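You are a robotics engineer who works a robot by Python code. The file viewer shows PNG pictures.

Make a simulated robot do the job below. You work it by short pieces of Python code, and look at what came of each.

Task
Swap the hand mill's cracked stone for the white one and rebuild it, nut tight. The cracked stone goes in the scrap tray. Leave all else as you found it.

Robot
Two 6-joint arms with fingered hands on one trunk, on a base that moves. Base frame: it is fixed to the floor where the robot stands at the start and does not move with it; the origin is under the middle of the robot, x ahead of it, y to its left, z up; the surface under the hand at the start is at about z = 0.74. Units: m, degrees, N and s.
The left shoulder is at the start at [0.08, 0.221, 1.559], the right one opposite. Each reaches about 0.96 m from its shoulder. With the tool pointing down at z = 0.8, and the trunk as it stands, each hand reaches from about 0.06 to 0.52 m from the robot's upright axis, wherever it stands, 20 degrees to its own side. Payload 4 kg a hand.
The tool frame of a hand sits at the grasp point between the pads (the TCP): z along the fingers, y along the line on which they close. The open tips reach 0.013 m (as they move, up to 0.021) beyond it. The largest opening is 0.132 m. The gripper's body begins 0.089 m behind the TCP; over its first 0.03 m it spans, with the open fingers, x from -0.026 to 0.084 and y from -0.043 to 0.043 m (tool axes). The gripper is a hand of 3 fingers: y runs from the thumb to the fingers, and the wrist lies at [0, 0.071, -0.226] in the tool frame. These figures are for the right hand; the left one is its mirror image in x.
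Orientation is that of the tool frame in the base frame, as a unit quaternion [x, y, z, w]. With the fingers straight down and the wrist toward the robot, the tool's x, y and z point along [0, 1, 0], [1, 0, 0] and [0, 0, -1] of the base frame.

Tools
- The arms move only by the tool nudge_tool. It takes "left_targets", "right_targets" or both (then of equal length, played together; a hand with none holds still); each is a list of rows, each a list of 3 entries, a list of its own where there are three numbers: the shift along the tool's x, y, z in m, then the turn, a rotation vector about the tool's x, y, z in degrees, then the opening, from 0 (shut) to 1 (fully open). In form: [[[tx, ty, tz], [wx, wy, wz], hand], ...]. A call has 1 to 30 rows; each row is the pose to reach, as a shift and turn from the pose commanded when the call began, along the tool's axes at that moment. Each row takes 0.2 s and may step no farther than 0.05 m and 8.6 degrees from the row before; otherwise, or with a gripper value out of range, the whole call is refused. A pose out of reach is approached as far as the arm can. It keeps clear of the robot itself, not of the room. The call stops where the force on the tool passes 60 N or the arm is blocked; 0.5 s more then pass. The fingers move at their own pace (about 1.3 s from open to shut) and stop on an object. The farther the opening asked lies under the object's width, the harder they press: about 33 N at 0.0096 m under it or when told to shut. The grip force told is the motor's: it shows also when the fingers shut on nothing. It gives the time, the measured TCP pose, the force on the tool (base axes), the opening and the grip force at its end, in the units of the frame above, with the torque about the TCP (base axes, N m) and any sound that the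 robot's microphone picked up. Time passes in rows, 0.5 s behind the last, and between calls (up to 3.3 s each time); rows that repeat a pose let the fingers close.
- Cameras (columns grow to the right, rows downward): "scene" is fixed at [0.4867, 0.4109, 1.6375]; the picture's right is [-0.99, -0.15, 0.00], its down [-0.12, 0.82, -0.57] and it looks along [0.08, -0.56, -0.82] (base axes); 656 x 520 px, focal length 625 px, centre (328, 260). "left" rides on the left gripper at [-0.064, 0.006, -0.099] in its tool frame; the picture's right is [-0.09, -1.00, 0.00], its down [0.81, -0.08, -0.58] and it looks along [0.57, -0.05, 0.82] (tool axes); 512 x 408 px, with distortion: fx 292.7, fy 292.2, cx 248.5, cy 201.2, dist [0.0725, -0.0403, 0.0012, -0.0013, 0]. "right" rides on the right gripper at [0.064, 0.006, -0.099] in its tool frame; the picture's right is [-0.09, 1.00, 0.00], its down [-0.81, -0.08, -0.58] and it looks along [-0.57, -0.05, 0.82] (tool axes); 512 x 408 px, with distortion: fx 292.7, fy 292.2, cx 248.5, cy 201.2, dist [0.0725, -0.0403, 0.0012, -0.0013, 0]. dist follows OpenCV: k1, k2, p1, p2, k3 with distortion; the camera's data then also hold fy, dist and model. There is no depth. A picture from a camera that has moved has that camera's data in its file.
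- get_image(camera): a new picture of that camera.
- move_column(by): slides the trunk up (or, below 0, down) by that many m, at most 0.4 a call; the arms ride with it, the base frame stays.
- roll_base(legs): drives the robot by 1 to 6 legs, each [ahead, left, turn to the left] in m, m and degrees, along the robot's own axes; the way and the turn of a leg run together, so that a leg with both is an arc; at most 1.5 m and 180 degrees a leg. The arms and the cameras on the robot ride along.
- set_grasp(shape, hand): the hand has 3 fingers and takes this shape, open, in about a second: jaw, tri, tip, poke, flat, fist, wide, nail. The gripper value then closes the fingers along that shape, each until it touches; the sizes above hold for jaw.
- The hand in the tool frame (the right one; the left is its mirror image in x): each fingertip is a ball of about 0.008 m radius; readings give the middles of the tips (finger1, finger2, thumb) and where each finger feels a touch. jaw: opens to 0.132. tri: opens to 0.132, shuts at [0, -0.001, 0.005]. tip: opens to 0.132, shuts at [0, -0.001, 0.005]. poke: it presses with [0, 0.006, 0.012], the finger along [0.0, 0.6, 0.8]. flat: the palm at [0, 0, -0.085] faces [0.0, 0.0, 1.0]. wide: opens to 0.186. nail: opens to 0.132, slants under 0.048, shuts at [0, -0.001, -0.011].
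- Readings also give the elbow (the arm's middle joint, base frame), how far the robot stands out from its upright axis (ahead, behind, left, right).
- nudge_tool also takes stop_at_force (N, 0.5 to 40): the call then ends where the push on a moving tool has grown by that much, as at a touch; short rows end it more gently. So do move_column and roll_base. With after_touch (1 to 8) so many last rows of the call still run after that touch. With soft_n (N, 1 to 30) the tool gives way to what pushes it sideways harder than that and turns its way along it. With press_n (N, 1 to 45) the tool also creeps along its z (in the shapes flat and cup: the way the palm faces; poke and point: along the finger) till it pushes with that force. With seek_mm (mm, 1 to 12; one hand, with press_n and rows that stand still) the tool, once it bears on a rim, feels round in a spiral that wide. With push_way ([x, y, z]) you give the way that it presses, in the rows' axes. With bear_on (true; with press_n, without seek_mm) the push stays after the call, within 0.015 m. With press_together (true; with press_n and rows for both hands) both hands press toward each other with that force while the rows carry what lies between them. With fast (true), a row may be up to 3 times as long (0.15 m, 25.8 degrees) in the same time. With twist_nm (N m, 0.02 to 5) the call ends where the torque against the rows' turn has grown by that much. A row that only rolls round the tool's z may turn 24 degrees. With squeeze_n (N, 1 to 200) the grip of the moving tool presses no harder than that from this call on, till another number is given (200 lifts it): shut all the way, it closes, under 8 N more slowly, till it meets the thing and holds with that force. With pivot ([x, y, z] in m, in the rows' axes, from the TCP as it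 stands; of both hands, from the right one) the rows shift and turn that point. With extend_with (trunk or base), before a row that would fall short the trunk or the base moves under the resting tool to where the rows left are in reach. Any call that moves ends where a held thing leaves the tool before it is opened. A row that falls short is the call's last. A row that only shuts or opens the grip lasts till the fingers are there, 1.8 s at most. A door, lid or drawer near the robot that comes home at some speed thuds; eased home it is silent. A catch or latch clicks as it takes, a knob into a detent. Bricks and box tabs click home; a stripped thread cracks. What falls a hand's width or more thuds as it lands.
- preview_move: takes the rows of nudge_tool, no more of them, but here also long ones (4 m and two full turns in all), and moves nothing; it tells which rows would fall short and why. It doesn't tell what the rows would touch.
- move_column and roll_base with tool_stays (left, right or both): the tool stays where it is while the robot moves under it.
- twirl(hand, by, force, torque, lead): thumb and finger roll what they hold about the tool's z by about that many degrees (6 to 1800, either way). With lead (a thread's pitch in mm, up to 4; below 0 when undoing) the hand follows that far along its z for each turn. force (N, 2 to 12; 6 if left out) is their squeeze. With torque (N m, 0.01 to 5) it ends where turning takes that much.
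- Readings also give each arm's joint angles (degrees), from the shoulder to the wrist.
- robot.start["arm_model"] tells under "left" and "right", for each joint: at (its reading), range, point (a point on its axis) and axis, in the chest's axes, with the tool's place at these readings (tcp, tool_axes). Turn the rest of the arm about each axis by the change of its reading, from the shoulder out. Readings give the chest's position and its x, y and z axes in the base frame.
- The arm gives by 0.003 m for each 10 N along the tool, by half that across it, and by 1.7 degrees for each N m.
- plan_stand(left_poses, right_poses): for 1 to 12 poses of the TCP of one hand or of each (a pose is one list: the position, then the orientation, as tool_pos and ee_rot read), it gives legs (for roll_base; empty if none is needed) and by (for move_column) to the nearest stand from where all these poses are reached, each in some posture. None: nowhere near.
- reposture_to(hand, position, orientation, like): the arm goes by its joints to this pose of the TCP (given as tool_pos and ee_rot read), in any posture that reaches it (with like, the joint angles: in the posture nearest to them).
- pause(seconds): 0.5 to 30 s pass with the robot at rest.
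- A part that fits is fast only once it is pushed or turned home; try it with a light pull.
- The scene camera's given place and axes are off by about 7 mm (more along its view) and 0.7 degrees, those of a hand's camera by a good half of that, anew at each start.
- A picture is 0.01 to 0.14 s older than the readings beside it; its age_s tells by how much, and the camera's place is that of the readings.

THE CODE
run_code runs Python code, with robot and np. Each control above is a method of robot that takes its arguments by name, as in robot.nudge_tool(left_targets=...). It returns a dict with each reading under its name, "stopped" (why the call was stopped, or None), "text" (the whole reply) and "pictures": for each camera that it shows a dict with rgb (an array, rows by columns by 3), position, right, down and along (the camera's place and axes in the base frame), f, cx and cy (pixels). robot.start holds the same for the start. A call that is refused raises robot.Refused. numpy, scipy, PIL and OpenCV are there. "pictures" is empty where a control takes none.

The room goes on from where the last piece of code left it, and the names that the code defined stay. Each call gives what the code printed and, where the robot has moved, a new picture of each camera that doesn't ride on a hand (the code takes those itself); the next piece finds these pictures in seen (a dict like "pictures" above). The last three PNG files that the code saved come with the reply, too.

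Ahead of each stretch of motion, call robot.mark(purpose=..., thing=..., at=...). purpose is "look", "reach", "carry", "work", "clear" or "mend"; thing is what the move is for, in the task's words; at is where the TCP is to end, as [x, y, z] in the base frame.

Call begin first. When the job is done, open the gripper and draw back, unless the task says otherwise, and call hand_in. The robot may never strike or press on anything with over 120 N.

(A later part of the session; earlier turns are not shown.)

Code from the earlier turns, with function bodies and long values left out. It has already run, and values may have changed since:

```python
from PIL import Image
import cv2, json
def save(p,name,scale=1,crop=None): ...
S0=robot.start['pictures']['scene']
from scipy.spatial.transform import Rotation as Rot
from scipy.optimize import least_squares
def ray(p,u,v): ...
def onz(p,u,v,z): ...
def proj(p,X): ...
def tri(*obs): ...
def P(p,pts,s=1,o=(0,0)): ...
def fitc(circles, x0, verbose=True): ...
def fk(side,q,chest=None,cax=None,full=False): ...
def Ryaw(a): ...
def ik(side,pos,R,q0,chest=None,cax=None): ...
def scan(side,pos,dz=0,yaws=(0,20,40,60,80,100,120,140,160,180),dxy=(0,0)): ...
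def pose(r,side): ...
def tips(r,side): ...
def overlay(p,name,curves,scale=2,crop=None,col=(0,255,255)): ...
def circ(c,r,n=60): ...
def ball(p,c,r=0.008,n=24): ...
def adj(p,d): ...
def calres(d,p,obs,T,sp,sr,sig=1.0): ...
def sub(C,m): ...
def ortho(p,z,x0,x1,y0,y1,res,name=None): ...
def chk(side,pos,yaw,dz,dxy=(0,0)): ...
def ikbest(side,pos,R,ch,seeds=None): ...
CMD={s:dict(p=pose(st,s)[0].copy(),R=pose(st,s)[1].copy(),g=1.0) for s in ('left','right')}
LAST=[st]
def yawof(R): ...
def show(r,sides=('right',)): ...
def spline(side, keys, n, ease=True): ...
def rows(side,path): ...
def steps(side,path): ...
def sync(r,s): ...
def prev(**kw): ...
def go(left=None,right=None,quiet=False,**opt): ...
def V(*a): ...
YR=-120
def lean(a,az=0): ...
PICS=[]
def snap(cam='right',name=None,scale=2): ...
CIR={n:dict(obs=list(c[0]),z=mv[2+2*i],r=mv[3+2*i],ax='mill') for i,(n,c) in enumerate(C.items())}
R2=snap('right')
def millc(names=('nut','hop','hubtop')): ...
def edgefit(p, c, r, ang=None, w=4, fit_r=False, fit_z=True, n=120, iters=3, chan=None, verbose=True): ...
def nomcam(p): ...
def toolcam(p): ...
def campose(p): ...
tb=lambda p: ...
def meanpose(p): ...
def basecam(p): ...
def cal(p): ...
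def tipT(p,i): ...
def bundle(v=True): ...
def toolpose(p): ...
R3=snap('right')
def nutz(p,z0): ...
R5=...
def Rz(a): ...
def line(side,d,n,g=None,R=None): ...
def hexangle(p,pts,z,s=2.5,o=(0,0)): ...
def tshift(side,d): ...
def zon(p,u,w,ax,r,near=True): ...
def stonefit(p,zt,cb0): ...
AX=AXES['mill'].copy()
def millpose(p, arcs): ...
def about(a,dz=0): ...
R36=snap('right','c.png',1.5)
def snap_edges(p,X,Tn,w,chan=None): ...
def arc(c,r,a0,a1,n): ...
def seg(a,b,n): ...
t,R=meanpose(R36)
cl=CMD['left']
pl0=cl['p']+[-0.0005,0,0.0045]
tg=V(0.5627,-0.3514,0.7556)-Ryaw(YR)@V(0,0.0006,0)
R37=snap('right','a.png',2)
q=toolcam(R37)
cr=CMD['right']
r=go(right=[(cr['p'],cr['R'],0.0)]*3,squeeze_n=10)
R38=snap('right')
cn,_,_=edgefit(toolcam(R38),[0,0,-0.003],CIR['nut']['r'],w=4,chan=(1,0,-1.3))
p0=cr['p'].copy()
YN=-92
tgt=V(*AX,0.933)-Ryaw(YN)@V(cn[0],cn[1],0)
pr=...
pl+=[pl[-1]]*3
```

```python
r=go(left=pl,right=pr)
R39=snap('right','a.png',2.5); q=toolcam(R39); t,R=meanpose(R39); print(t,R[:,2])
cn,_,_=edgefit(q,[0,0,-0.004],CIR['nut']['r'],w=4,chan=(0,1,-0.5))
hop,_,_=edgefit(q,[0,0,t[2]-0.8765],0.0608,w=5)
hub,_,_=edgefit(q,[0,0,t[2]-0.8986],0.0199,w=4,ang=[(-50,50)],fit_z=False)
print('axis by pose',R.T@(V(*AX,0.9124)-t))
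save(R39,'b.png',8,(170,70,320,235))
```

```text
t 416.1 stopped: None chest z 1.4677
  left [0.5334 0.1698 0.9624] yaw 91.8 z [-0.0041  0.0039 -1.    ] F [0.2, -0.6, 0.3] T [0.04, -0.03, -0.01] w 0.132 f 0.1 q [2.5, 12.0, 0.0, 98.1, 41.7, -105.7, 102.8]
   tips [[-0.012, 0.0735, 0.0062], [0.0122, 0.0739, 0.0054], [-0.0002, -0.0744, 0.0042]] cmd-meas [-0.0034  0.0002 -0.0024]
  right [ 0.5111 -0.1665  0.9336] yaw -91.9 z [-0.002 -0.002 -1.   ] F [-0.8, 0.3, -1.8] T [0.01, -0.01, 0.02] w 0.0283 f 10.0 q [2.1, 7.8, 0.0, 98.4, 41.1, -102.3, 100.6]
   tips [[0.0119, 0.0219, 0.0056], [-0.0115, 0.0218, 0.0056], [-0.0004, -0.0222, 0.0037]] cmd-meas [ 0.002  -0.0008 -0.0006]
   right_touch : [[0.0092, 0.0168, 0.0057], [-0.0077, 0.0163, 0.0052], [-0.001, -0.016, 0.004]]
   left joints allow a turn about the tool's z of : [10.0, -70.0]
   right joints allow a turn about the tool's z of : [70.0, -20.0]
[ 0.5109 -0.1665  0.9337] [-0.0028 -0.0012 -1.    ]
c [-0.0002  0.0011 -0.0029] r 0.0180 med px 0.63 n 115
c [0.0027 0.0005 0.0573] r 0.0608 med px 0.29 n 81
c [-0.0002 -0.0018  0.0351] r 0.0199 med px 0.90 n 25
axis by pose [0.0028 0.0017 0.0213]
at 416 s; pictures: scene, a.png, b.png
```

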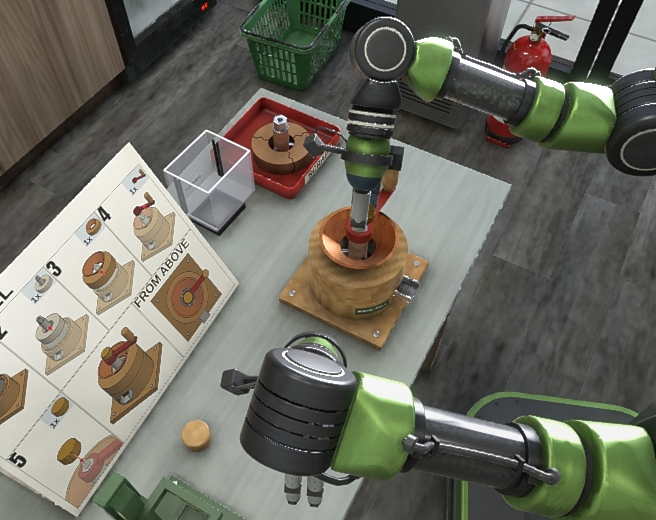

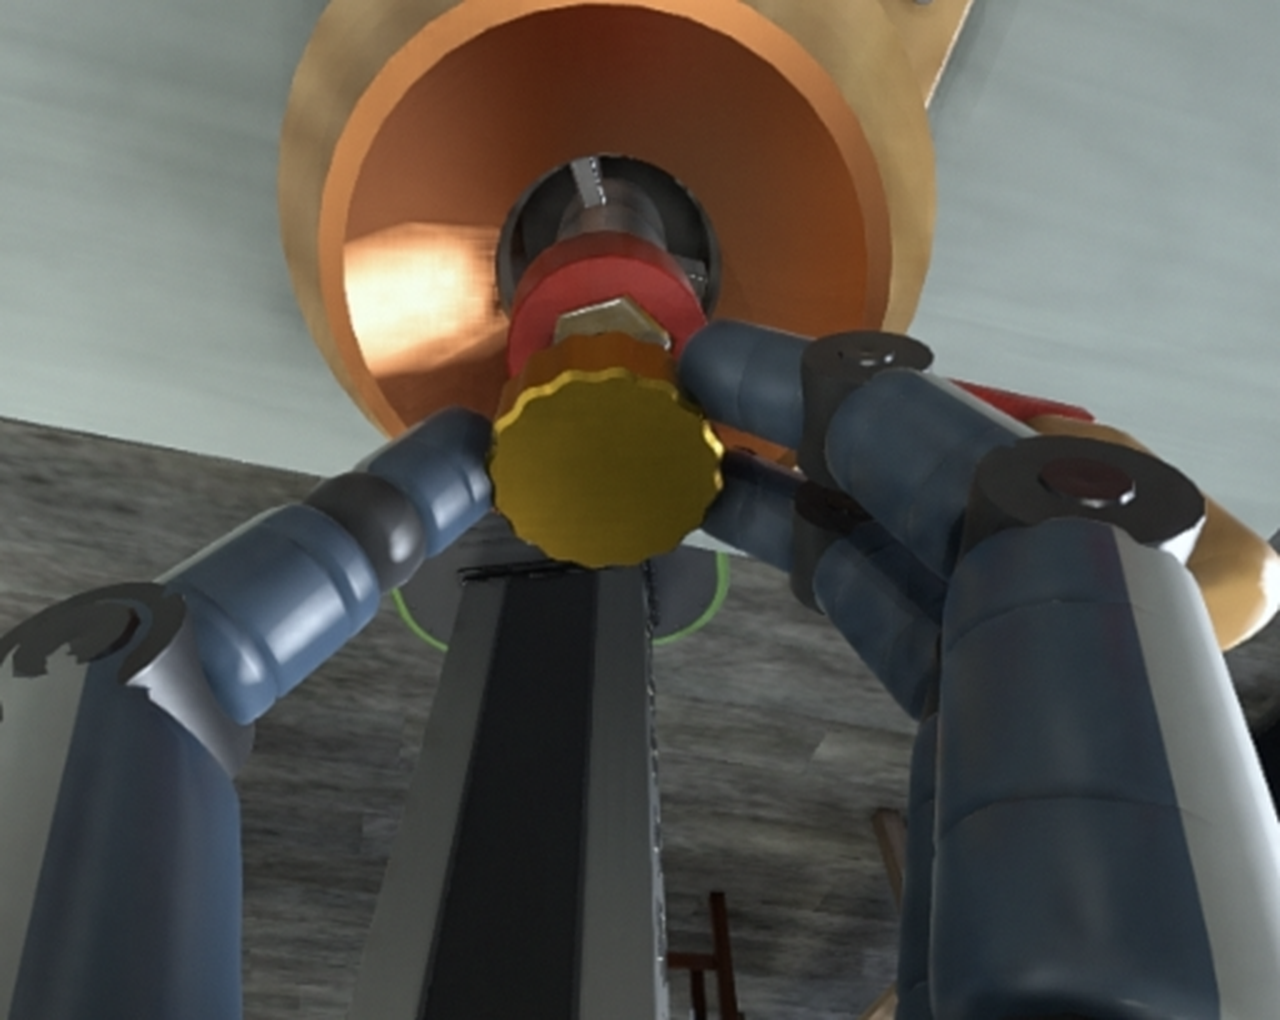

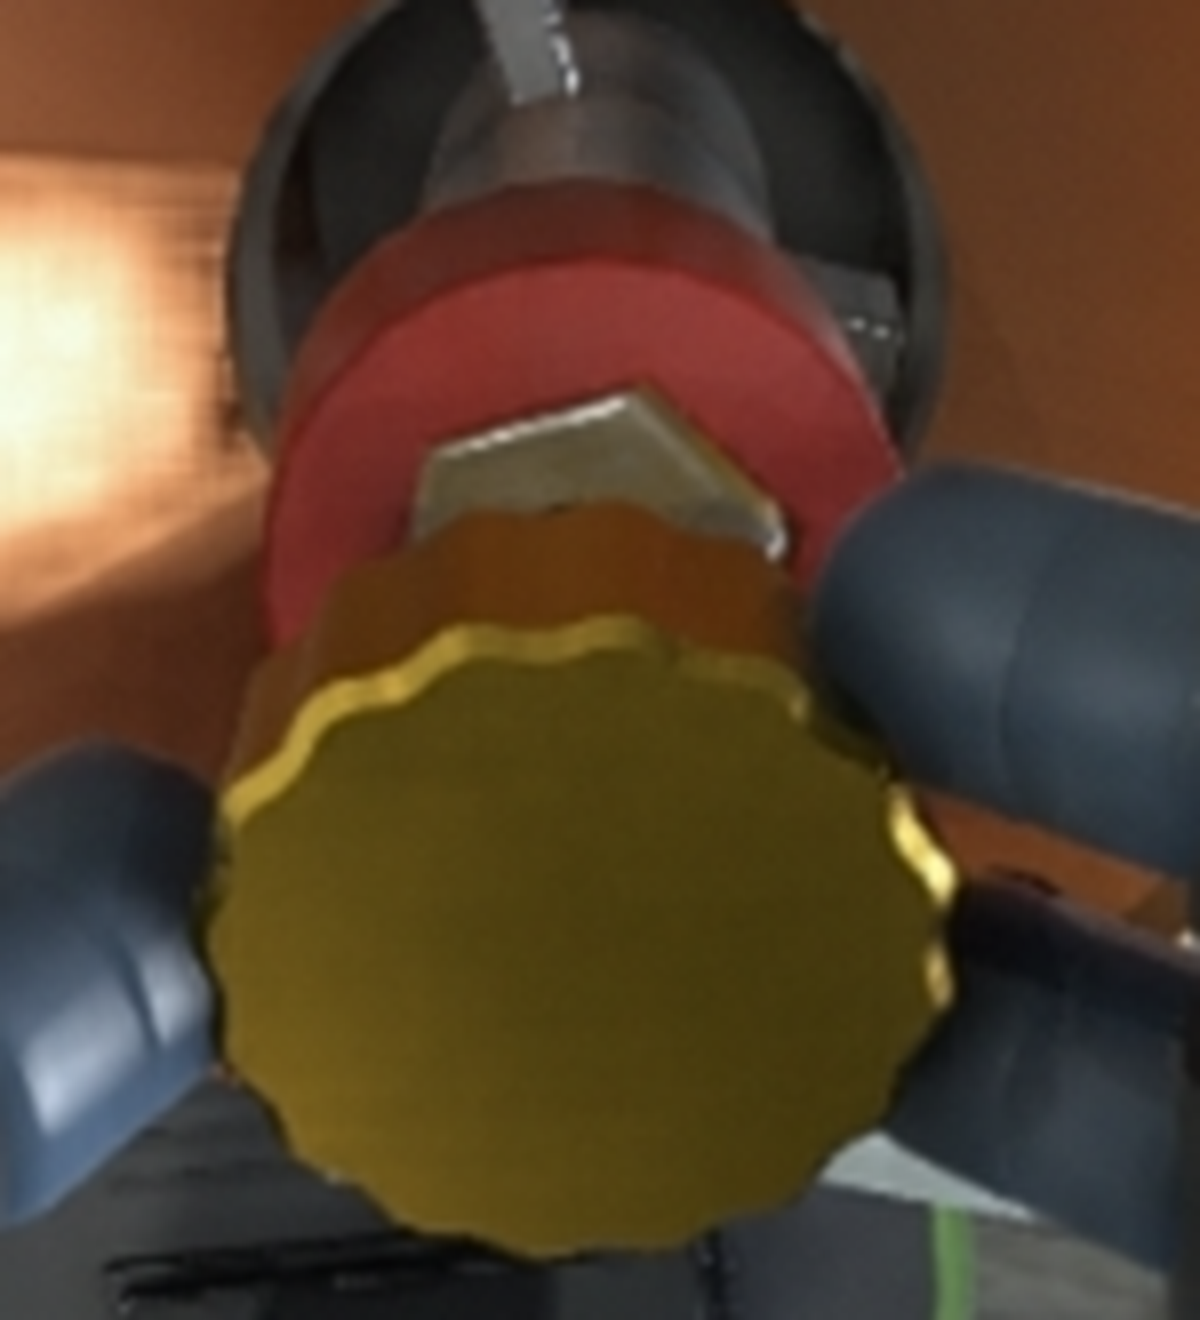

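```python
def fitxy(q,pts,z,r,s,o):
    X=np.array([onz(q,o[0]+u/s,o[1]+w/s,z) for u,w in pts])[:,:2]
    so=least_squares(lambda c:np.linalg.norm(X-c,axis=1)-r,[0,0],x_scale=1e-3); print(so.x,'rms %.5f'%np.sqrt(np.mean(so.fun**2))); return so.x
zt=t[2]-0.8986
fitxy(q,[(265,560),(320,410),(450,295),(590,258),(740,290),(860,400),(900,470)],zt,0.0199,8,(170,70))
fitxy(q,[(432,455),(635,393),(785,530)],zt-0.0005,0.0125,8,(170,70))
fitxy(q,[(240,720),(340,582),(460,520),(600,503),(740,545)],0.0148,0.018,8,(170,70))
for p in (R2,R3,R5):
    qq=toolcam(p); z=meanpose(p)[0][2]; print('ref',meanpose(p)[1][:,2])
    edgefit(qq,[0,0,z-0.8765],0.0608,w=5); edgefit(qq,[0,0,-0.002],0.018,w=5,chan=(0,1,-0.5))
```

```text
[0.0022 0.0017] rms 0.00024
[0.0026 0.0014] rms 0.00005
[-0.0017  0.0001] rms 0.00020
ref [-0.0014  0.0025 -1.    ]
c [0.0014 0.0019 0.0411] r 0.0608 med px 0.22 n 100
c [0.0006 0.0017 0.0008] r 0.0180 med px 0.57 n 110
ref [ 0.0088 -0.0154 -0.9998]
c [0.0008 0.0001 0.0393] r 0.0608 med px 0.33 n 97
c [ 0.0009  0.0013 -0.0037] r 0.0180 med px 0.68 n 112
ref [ 0.0199  0.0086 -0.9998]
c [-0.     -0.0005  0.0477] r 0.0608 med px 0.38 n 94
c [ 0.0014  0.0004 -0.0041] r 0.0180 med px 0.63 n 103
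at 416 s; pictures: none, as the robot has not moved
```

```python
c=CMD['right']; p0=c['p']+tshift('right',[0.0025,0.0006,0])
ds=np.cumsum([0.001,0.002,0.002,0.0015,0.0015,0.0015,0.0015,0.0015,0.0015,0.0015,0.0015])
r=go(right=[(p0+[0,0,-x],c['R'],0) for x in ds],stop_at_force=2.5)
R40=snap('right','a.png',2.5); q=toolcam(R40); t,R=meanpose(R40); print(t,R[:,2])
cn,_,_=edgefit(q,[0,0,-0.003],CIR['nut']['r'],w=4,chan=(0,1,-0.5)); print('nut top',t+R@cn)
hop,_,_=edgefit(q,[0,0,t[2]-0.8765],0.0608,w=5)
save(R40,'b.png',8,(170,70,320,235))
```

```text
t 418.2 stopped: stopped in row 8 (right hand): the force on the tool changed by as much as was asked; the commanded pose now lies on the row's line, as far along as the tool got chest z 1.4677
  right [ 0.5154 -0.1668  0.9254] yaw -91.9 z [-0.002 -0.002 -1.   ] F [-1.8, 1.3, 0.7] T [-0.01, 0.04, 0.0] w 0.0275 f 10.2 q [2.2, 8.3, 0.0, 96.4, 40.9, -101.4, 99.6]
   tips [[0.0119, 0.0211, 0.0052], [-0.0121, 0.0213, 0.0056], [0.0003, -0.0237, 0.0046]] cmd-meas [0. 0. 0.]
   right_touch : [[0.0086, 0.0157, 0.0051], [-0.0075, 0.0162, 0.0052], [-0.0007, -0.0173, 0.0035]]
   right joints allow a turn about the tool's z of : [70.0, -20.0]
   stopped in row 8 (right hand) : the force on the tool changed by as much as was asked; the commanded pose now lies on the row's line, as far along as the tool got
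[ 0.5159 -0.1673  0.9255] [-0.0038 -0.0011 -1.    ]
c [ 0.0021  0.0004 -0.0064] r 0.0180 med px 0.67 n 97
nut top [ 0.518  -0.1678  0.932 ]
c [-0.0016 -0.0006  0.0495] r 0.0608 med px 0.24 n 99
at 418 s; pictures: scene, a.png, b.png
```

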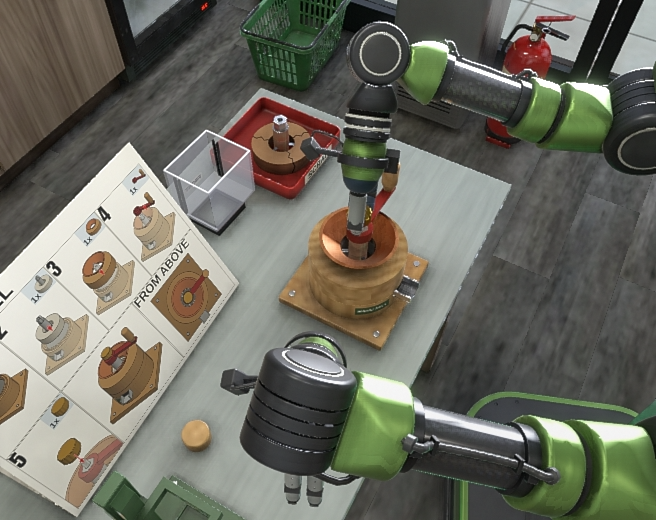

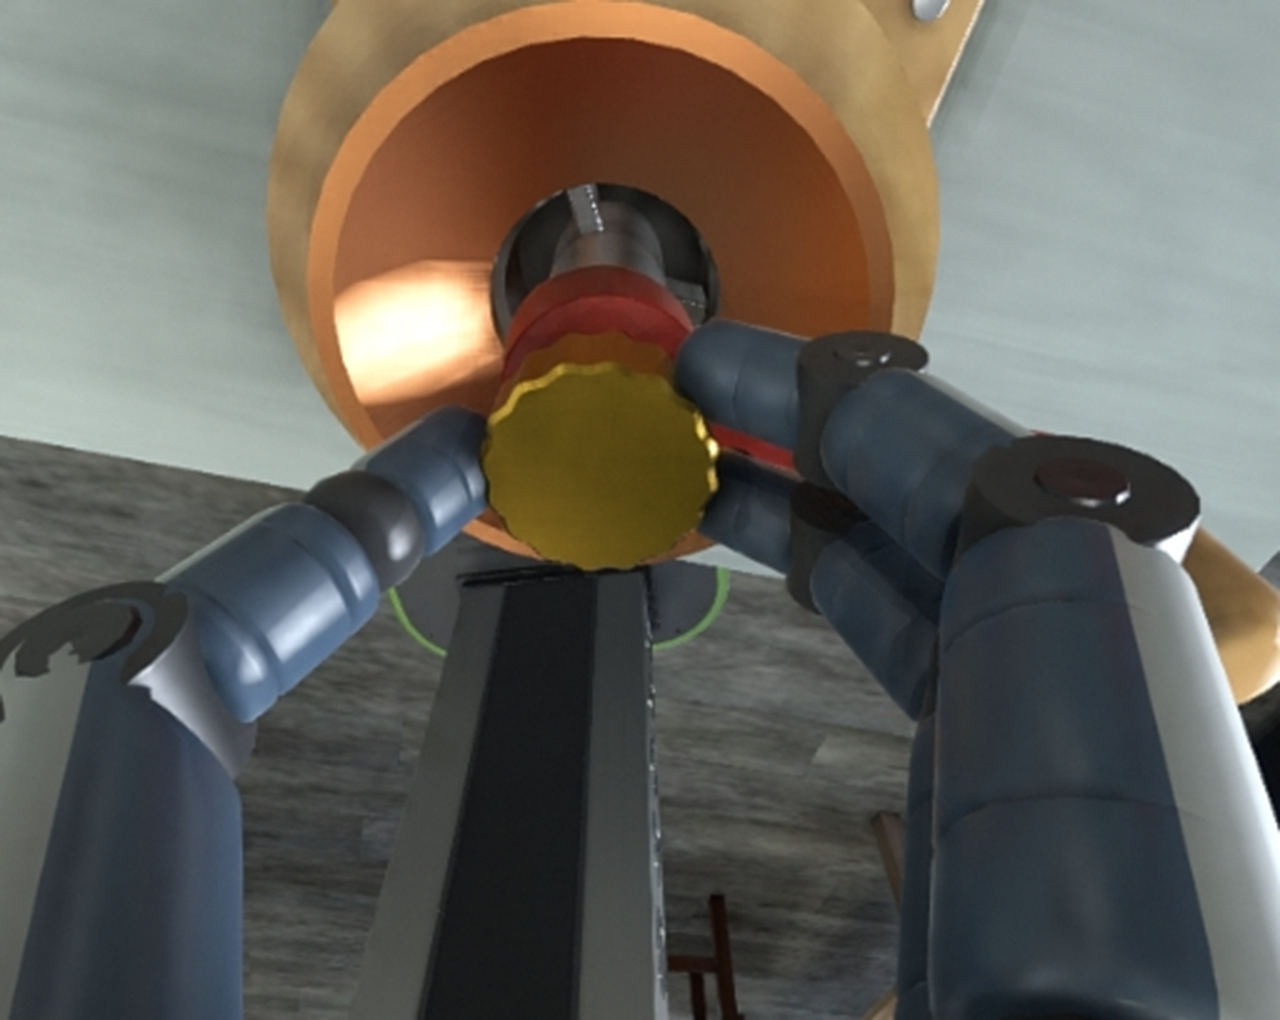

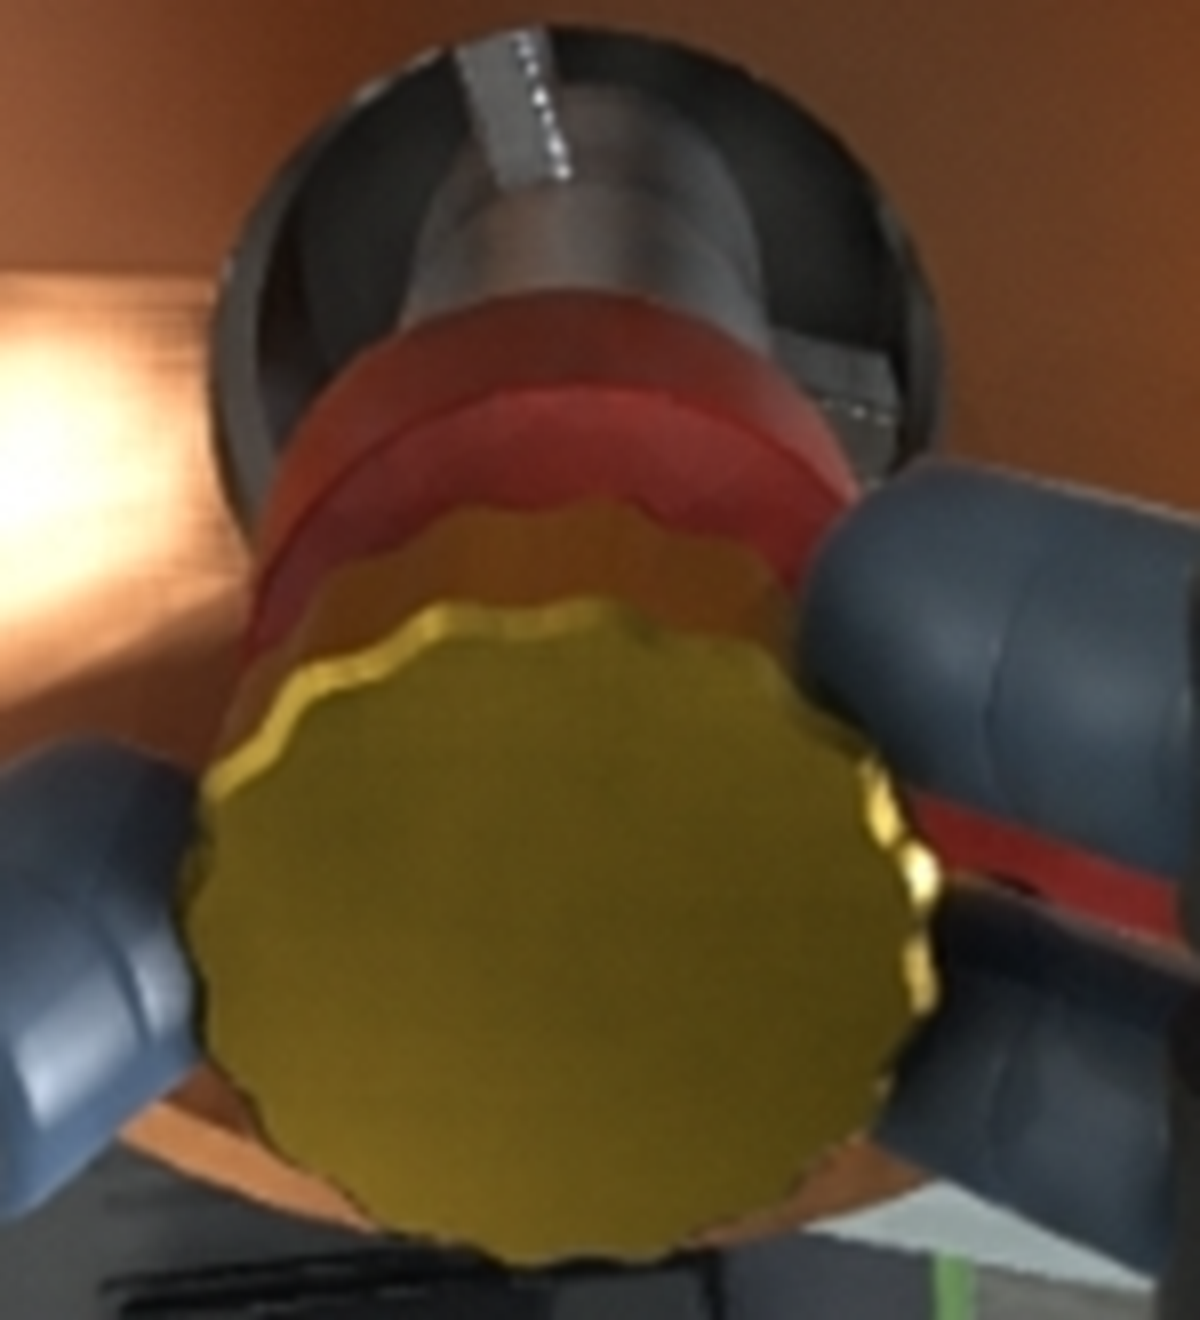

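```python
fitxy(q,[(250,610),(330,490),(450,405),(580,385),(720,415),(830,500)],t[2]-0.8986,0.0199,8,(170,70))
c=CMD['right']; c['R']=Ryaw(YN); p0=c['p']+tshift('right',[-0.0012,0.0,0])
r=go(right=[(p0,c['R'],0)]*2)
R41=snap('right'); q=toolcam(R41); t,R=meanpose(R41); print(t,R[:,2])
cn,_,_=edgefit(q,[0.001,0,-0.004],CIR['nut']['r'],w=4,chan=(0,1,-0.5)); print('nut top',t+R@cn)
hop,_,_=edgefit(q,[0,0,t[2]-0.8765],0.0608,w=5)
save(R41,'b.png',8,(170,70,320,235))
```

```text
[-0.002   0.0004] rms 0.00020
t 418.9 stopped: None chest z 1.4677
  right [ 0.5153 -0.1682  0.9264] yaw -91.9 z [-0.002 -0.002 -1.   ] F [0.6, 1.0, -0.8] T [0.01, -0.04, -0.01] w 0.0275 f 9.8 q [2.3, 8.1, 0.0, 96.7, 40.9, -101.4, 99.5]
   tips [[0.0119, 0.0211, 0.0052], [-0.0121, 0.0213, 0.0056], [0.0003, -0.0237, 0.0046]] cmd-meas [-0.0011  0.0014 -0.001 ]
   right_touch : [[0.0095, 0.0156, 0.0049], [-0.0088, 0.016, 0.004], [-0.0013, -0.017, 0.0042]]
   right joints allow a turn about the tool's z of : [70.0, -20.0]
[ 0.5146 -0.1682  0.9265] [-0.0029 -0.0014 -1.    ]
c [ 0.0007  0.0004 -0.0038] r 0.0180 med px 0.79 n 107
nut top [ 0.5153 -0.1686  0.9303]
c [-0.0008 -0.0009  0.0497] r 0.0608 med px 0.32 n 100
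at 419 s; pictures: scene, b.png
```

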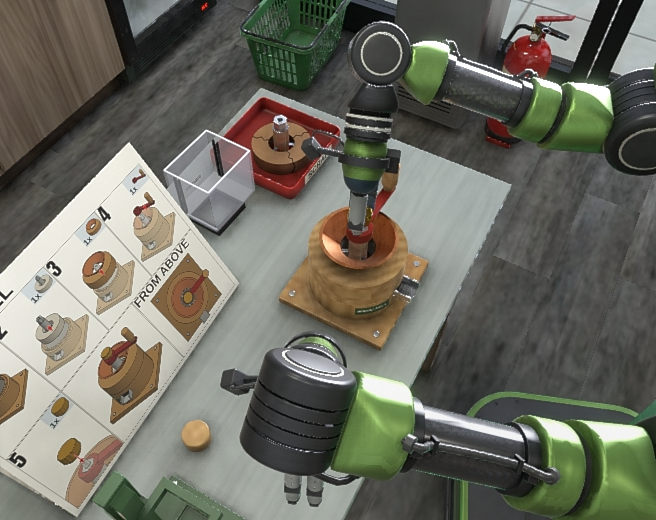

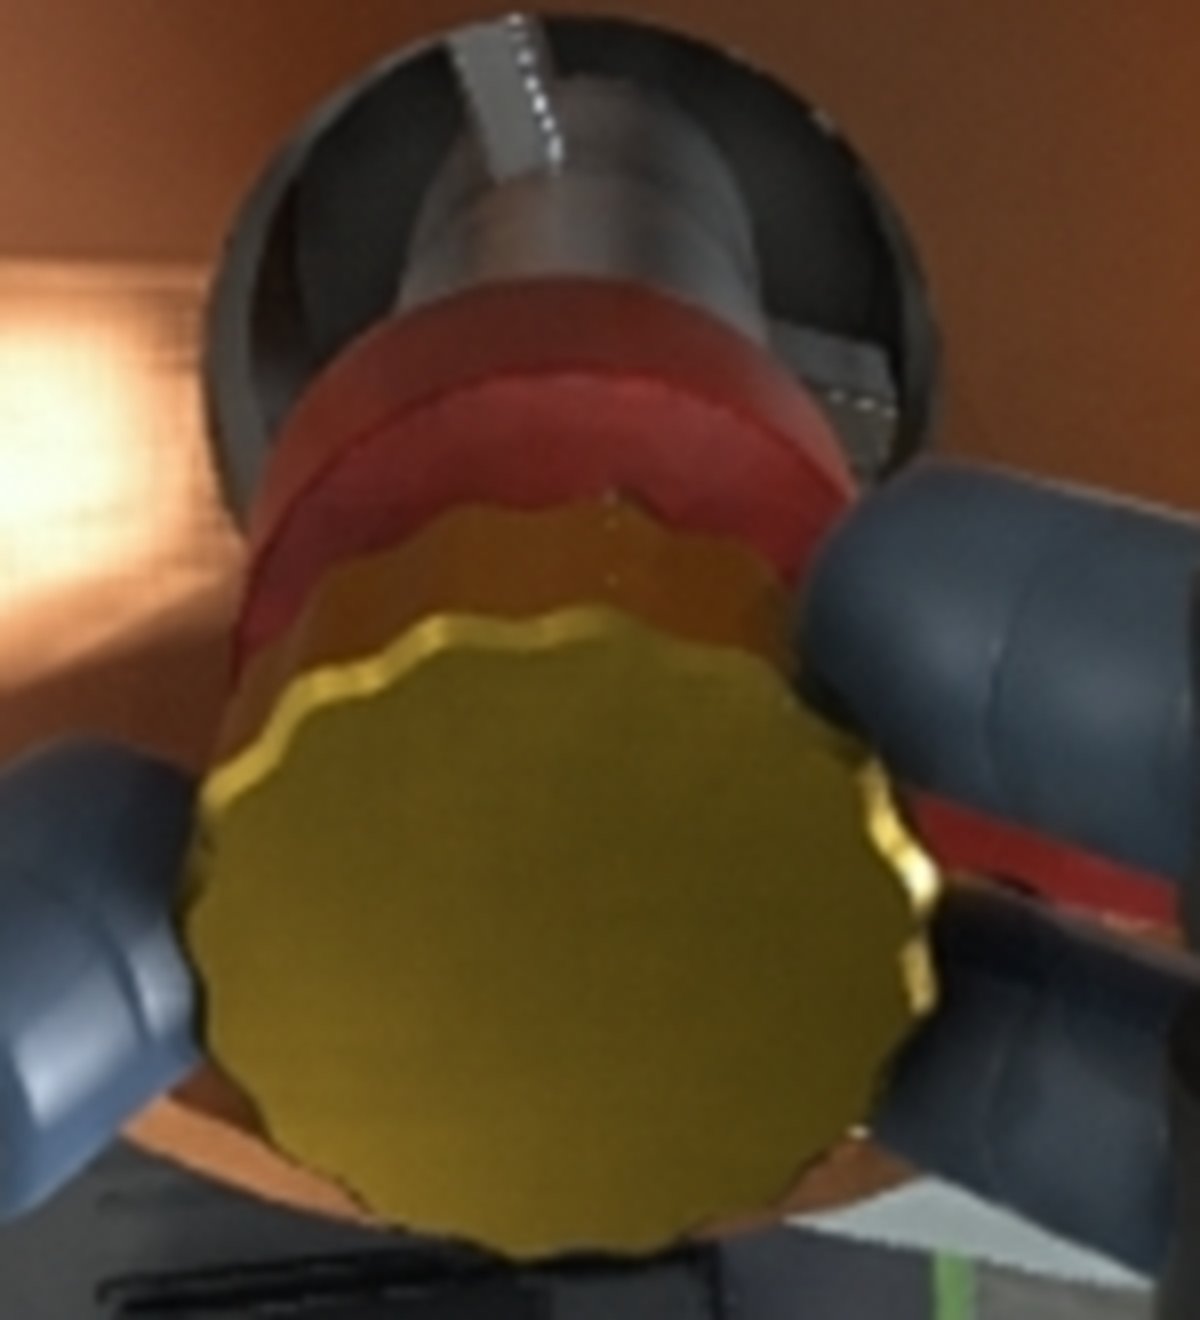

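```python
c=CMD['right']; p0=c['p']+tshift('right',[-0.0011,-0.0004,0])
ds=np.cumsum([0.0,0.001,0.001,0.001,0.001,0.001,0.001,0.001,0.001,0.001])
r=go(right=[(p0+[0,0,-x],c['R'],0) for x in ds],stop_at_force=3)
R42=snap('right'); q=toolcam(R42); t,R=meanpose(R42); print(t,R[:,2])
cn,_,_=edgefit(q,[0.0005,0.0005,-0.004],CIR['nut']['r'],w=4,chan=(0,1,-0.5)); print('nut top',t+R@cn)
hop,_,_=edgefit(q,[0,0,t[2]-0.8765],0.0608,w=5)
save(R42,'b.png',8,(170,70,320,235))
```

```text
t 421.5 stopped: stopped in row 10 (right hand): the force on the tool changed by as much as was asked; the commanded pose now lies on the row's line, as far along as the tool got chest z 1.4677
  right [ 0.513  -0.167   0.9195] yaw -91.9 z [-0.002 -0.002 -1.   ] F [0.7, 0.9, -0.4] T [0.02, 0.0, 0.0] w 0.0272 f 10.0 q [2.2, 7.7, 0.0, 96.2, 40.8, -100.7, 98.9]
   tips [[0.0119, 0.0211, 0.0052], [-0.0121, 0.0213, 0.0056], [0.0003, -0.0237, 0.0046]] cmd-meas [0. 0. 0.]
   right_touch : [[0.0093, 0.0162, 0.0045], [-0.0077, 0.0157, 0.0053], [-0.0014, -0.0151, 0.0042]]
   right joints allow a turn about the tool's z of : [70.0, -20.0]
   stopped in row 10 (right hand) : the force on the tool changed by as much as was asked; the commanded pose now lies on the row's line, as far along as the tool got
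[ 0.513  -0.1669  0.9199] [-0.0036 -0.0017 -1.    ]
c [ 0.      0.0005 -0.0029] r 0.0180 med px 0.61 n 114
nut top [ 0.513  -0.1673  0.9228]
c [ 0.001  -0.0007  0.0434] r 0.0608 med px 0.25 n 100
at 421 s; pictures: scene, b.png
```

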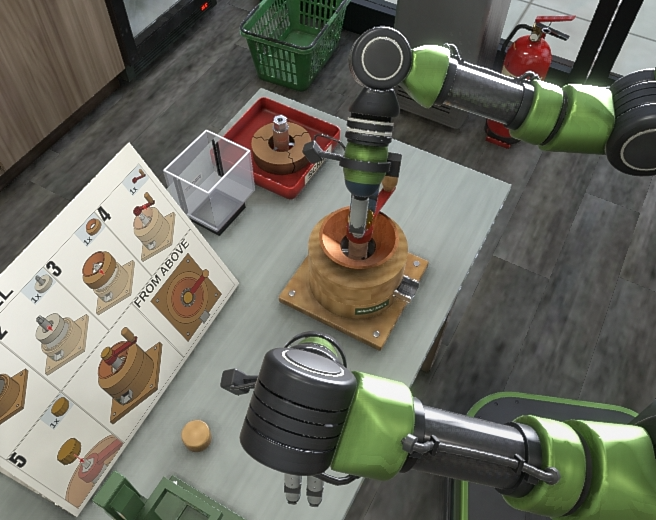

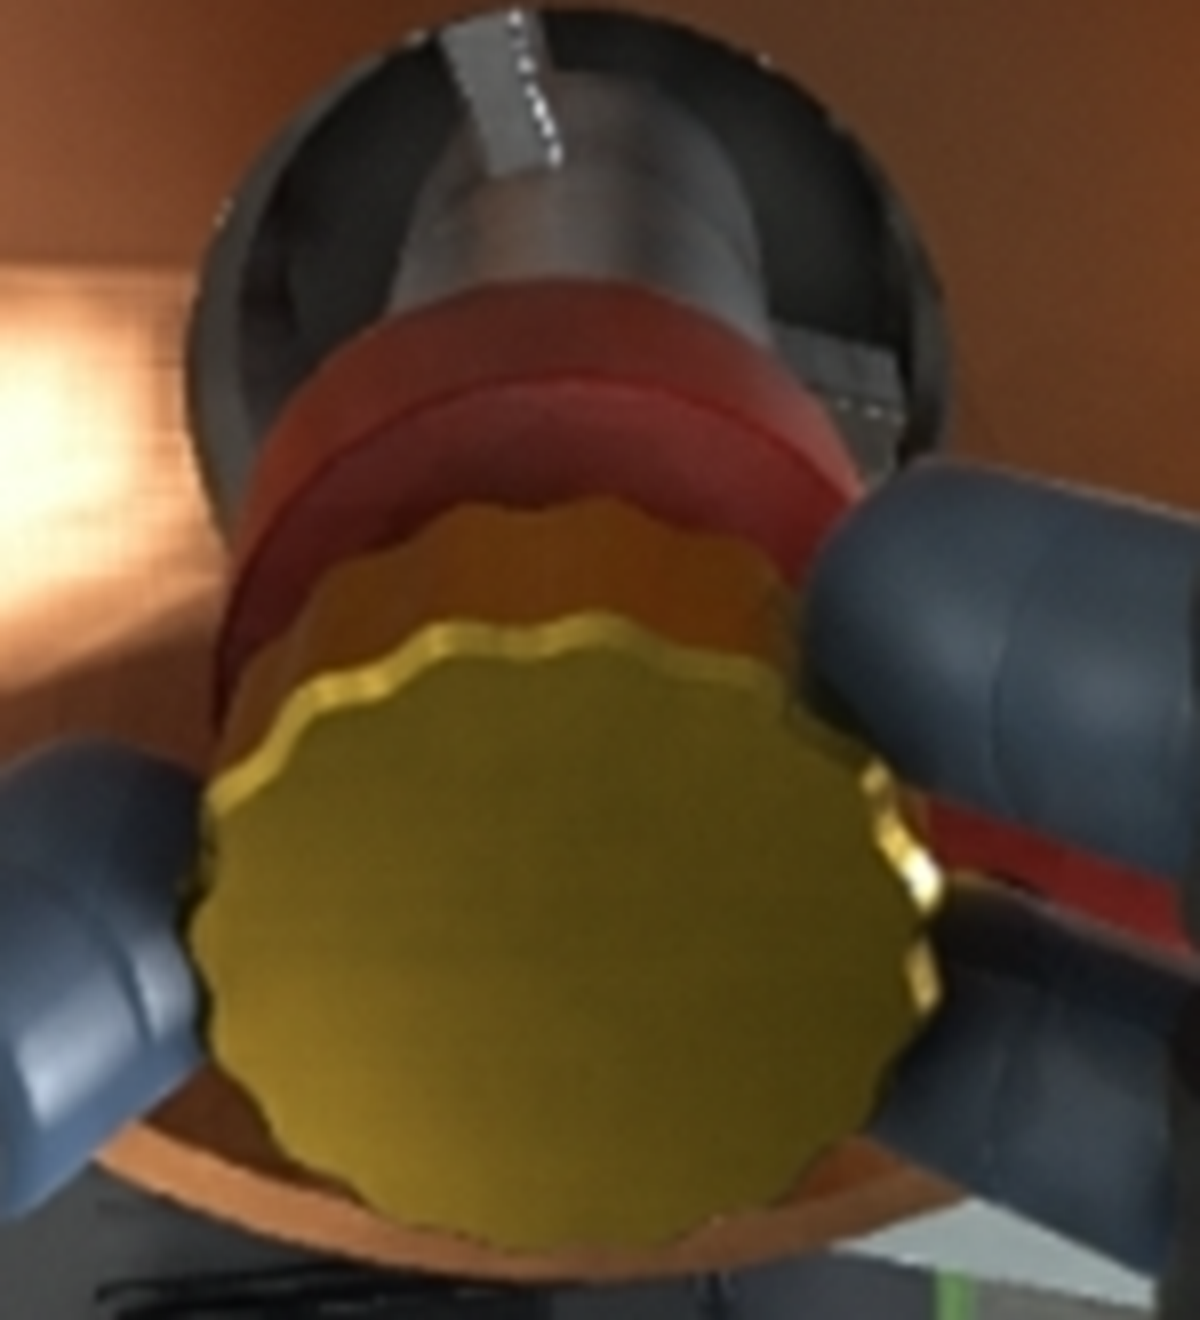

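```python
robot.mark(purpose='work',thing='nut',at=[AX[0],AX[1],0.914])
r=robot.twirl(hand='right',by=1800,force=8,lead=1.5,torque=0.25); LAST[0]=r; sync(r,'right'); show(r)
R43=snap('right'); nutz(R43,0.9215); overlay(cal(R43),'a.png',millc(),2.5)
```

```text
t 485.2 stopped: None chest z 1.4677
  right [ 0.5133 -0.1677  0.9168] yaw -141.4 z [-0.0189  0.0069 -0.9998] F [-0.3, 0.4, -0.3] T [0.03, 0.0, 0.0] w 0.0394 f 0.1 q [-1.0, 0.2, 0.0, 104.7, 24.5, -73.6, 142.5]
   tips [[0.0124, 0.0268, 0.0045], [-0.012, 0.0276, 0.0053], [0.0004, -0.0294, 0.0036]] cmd-meas [0. 0. 0.]
   left_mean force : [-0.01, -0.06, -0.09]
   right_mean force : [0.11, 0.07, -0.27]
   fingers rolled : 410.0
   strokes : 9
c [ 0.5144 -0.167   0.8765] r 0.0608 med px 0.25 n 98
c [ 0.5136 -0.1671  0.9203] r 0.0180 med px 0.58 n 100
z on axis [0.9207]
at 485 s; pictures: scene, a.png
```

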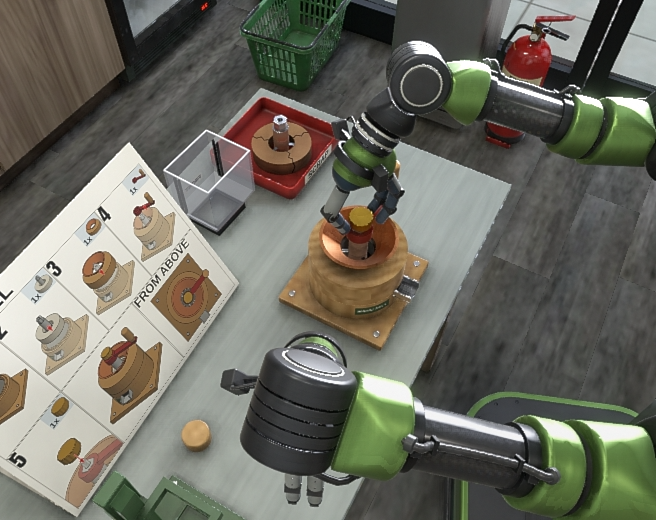

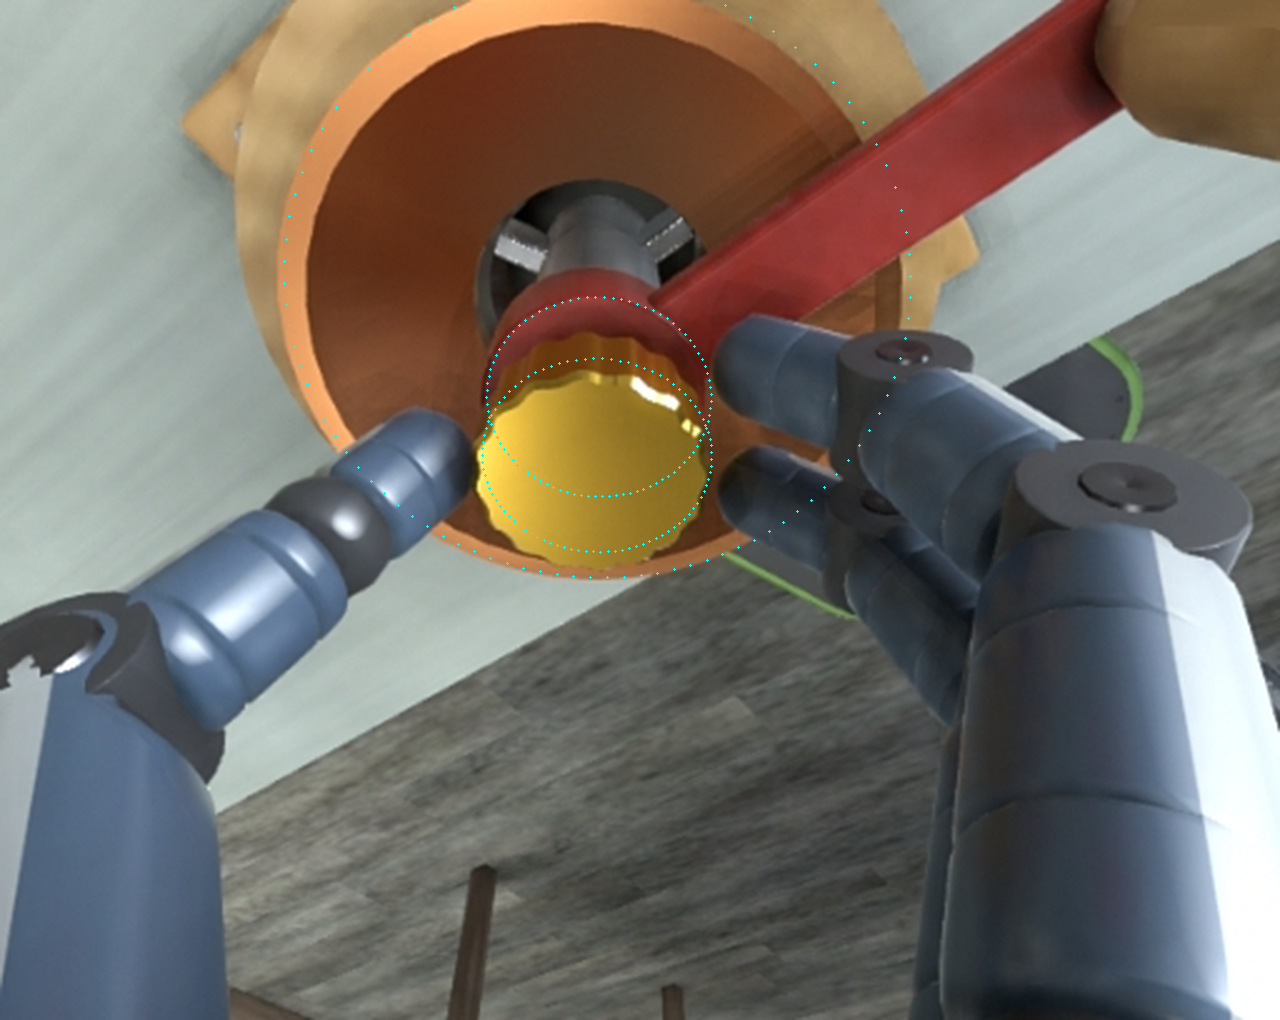

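```python
for i in range(4):
    r=robot.twirl(hand='right',by=1800,force=8,lead=1.5,torque=0.25); LAST[0]=r; sync(r,'right'); show(r)
    R44=snap('right'); nutz(R44,max(0.9175,0.919-0.0015*i))
    if r['stopped'] or abs(r['fingers rolled'])<300: break
overlay(cal(R44),'a.png',millc(),2.5)
```

```text
t 547.1 stopped: None chest z 1.4677
  right [ 0.5136 -0.1679  0.9145] yaw -141.2 z [-0.0175  0.0283 -0.9994] F [-0.4, 0.2, 0.0] T [0.02, 0.01, 0.01] w 0.0397 f 0.0 q [-0.3, 0.1, 0.0, 104.2, 26.1, -73.1, 141.5]
   tips [[0.0115, 0.0275, 0.0041], [-0.012, 0.0276, 0.0053], [0.0004, -0.0294, 0.0036]] cmd-meas [0. 0. 0.]
   left_mean force : [0.0, 0.01, -0.12]
   right_mean force : [-0.05, 0.19, -0.2]
   fingers rolled : 360.0
   strokes : 8
c [ 0.514  -0.1668  0.8765] r 0.0608 med px 0.27 n 96
c [ 0.5133 -0.1668  0.919 ] r 0.0180 med px 0.60 n 104
z on axis [0.9194]
t 609.1 stopped: None chest z 1.4677
  right [ 0.5144 -0.1683  0.9127] yaw -140.5 z [-0.0183  0.055  -0.9983] F [0.3, 0.1, 0.1] T [0.0, -0.03, 0.0] w 0.0393 f 0.0 q [0.8, 0.2, 0.0, 103.6, 28.5, -73.4, 140.1]
   tips [[0.0113, 0.0274, 0.0053], [-0.0126, 0.0277, 0.0063], [0.0004, -0.0294, 0.0036]] cmd-meas [0. 0. 0.]
   left_mean force : [0.06, 0.13, 0.14]
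   right_mean force : [0.16, -0.58, -0.18]
   fingers rolled : 360.0
   strokes : 8
c [ 0.5147 -0.1674  0.8765] r 0.0608 med px 0.27 n 95
c [ 0.5139 -0.1676  0.9184] r 0.0180 med px 0.53 n 94
z on axis [0.9186]
t 678.0 stopped: the arm has no room for the strokes chest z 1.4677
  right [ 0.5139 -0.1684  0.9119] yaw -165.6 z [-0.0022  0.0624 -0.998 ] F [0.9, 0.6, 0.7] T [0.05, 0.02, -0.03] w 0.0305 f 8.0 q [-3.2, -2.3, 0.0, 106.2, 11.0, -64.3, 168.8]
   tips [[0.0126, 0.0212, 0.004], [-0.0118, 0.0209, 0.0049], [-0.001, -0.0245, 0.0027]] cmd-meas [0. 0. 0.]
   right_touch : [[0.0086, 0.0155, 0.0047], [-0.009, 0.0166, 0.0054], [0.0013, -0.0163, 0.0033]]
   fingers rolled : 278.0
   strokes : 9
c [ 0.5146 -0.1681  0.8765] r 0.0608 med px 0.43 n 97
c [ 0.5141 -0.1653  0.9139] r 0.0180 med px 0.54 n 120
z on axis [0.9169]
at 678 s; pictures: scene, a.png
```

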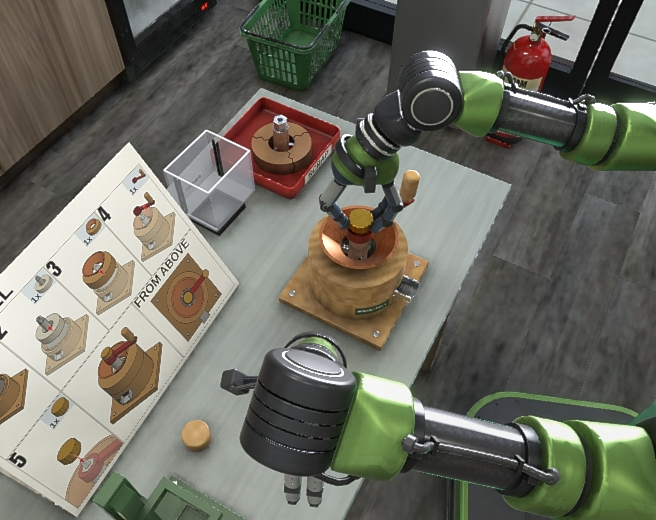

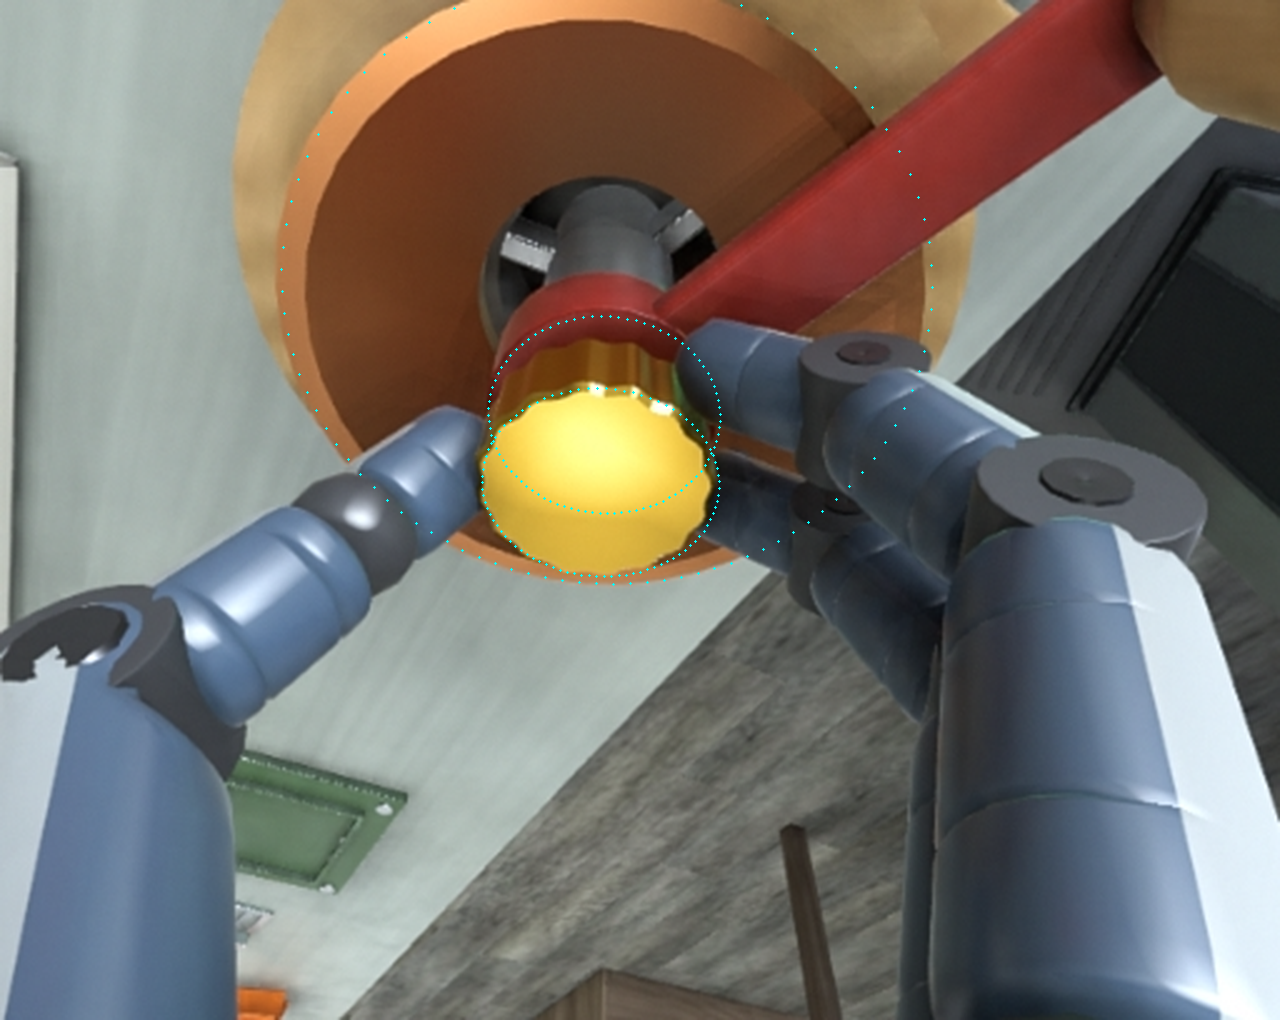

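```python
def crankdir(p,pts,s=2.5):
    e=np.array([onz(cal(p),x/s,y/s,0.8957) for x,y in pts]); d=e[1]-e[0]; print('crank dir %.1f'%np.degrees(np.arctan2(d[1],d[0])))
crankdir(R43,[(740,333),(1120,112)]); crankdir(R44,[(800,333),(1160,80)])
ps=[p for p in PICS if p['cam']=='right'][-3:]
a=np.hstack([cv2.resize(p['rgb'][0:250,150:512],None,fx=1.4,fy=1.4,interpolation=cv2.INTER_CUBIC) for p in ps]);Image.fromarray(a).save('a.png')
save(R44,'b.png',8,(170,70,320,245))
S10=snap('scene')
a=np.hstack([cv2.resize(p['rgb'][160:280,315:430],None,fx=6,fy=6,interpolation=cv2.INTER_CUBIC) for p in (S0,S10)]);Image.fromarray(a).save('c.png')
print(r['text'][-700:])
```

```text
crank dir -113.9
crank dir -129.9
0.02, -0.03]
right_grip_width: 0.0305
right_finger_force: 8.0
right_shape: tip
right_fingertips: [[0.0126, 0.0212, 0.004], [-0.0118, 0.0209, 0.0049], [-0.001, -0.0245, 0.0027]]
right_touch: [[0.0086, 0.0155, 0.0047], [-0.009, 0.0166, 0.0054], [0.0013, -0.0163, 0.0033]]
right_joint angles: [-3.2, -2.3, 0.0, 106.2, 11.0, -64.3, 168.8]
right_elbow: [0.1027, -0.2213, 1.0917]
trunk travel left (down, up): [-0.721, 0.119]
robot x, y, heading: [-0.0044, 0.0012, -0.3]
stands out: [0.623, 0.29, 0.3, 0.296]
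chest position: [0.0044, -0.0003, 1.4677]
chest axes: [[1.0, 0.0, -0.0024], [0.0, 1.0, -0.0001], [0.0024, 0.0001, 1.0]]
fingers rolled: 278.0
strokes: 9
stopped: the arm has no room for the strokes
at 678 s; pictures: a.png, b.png, c.png
```

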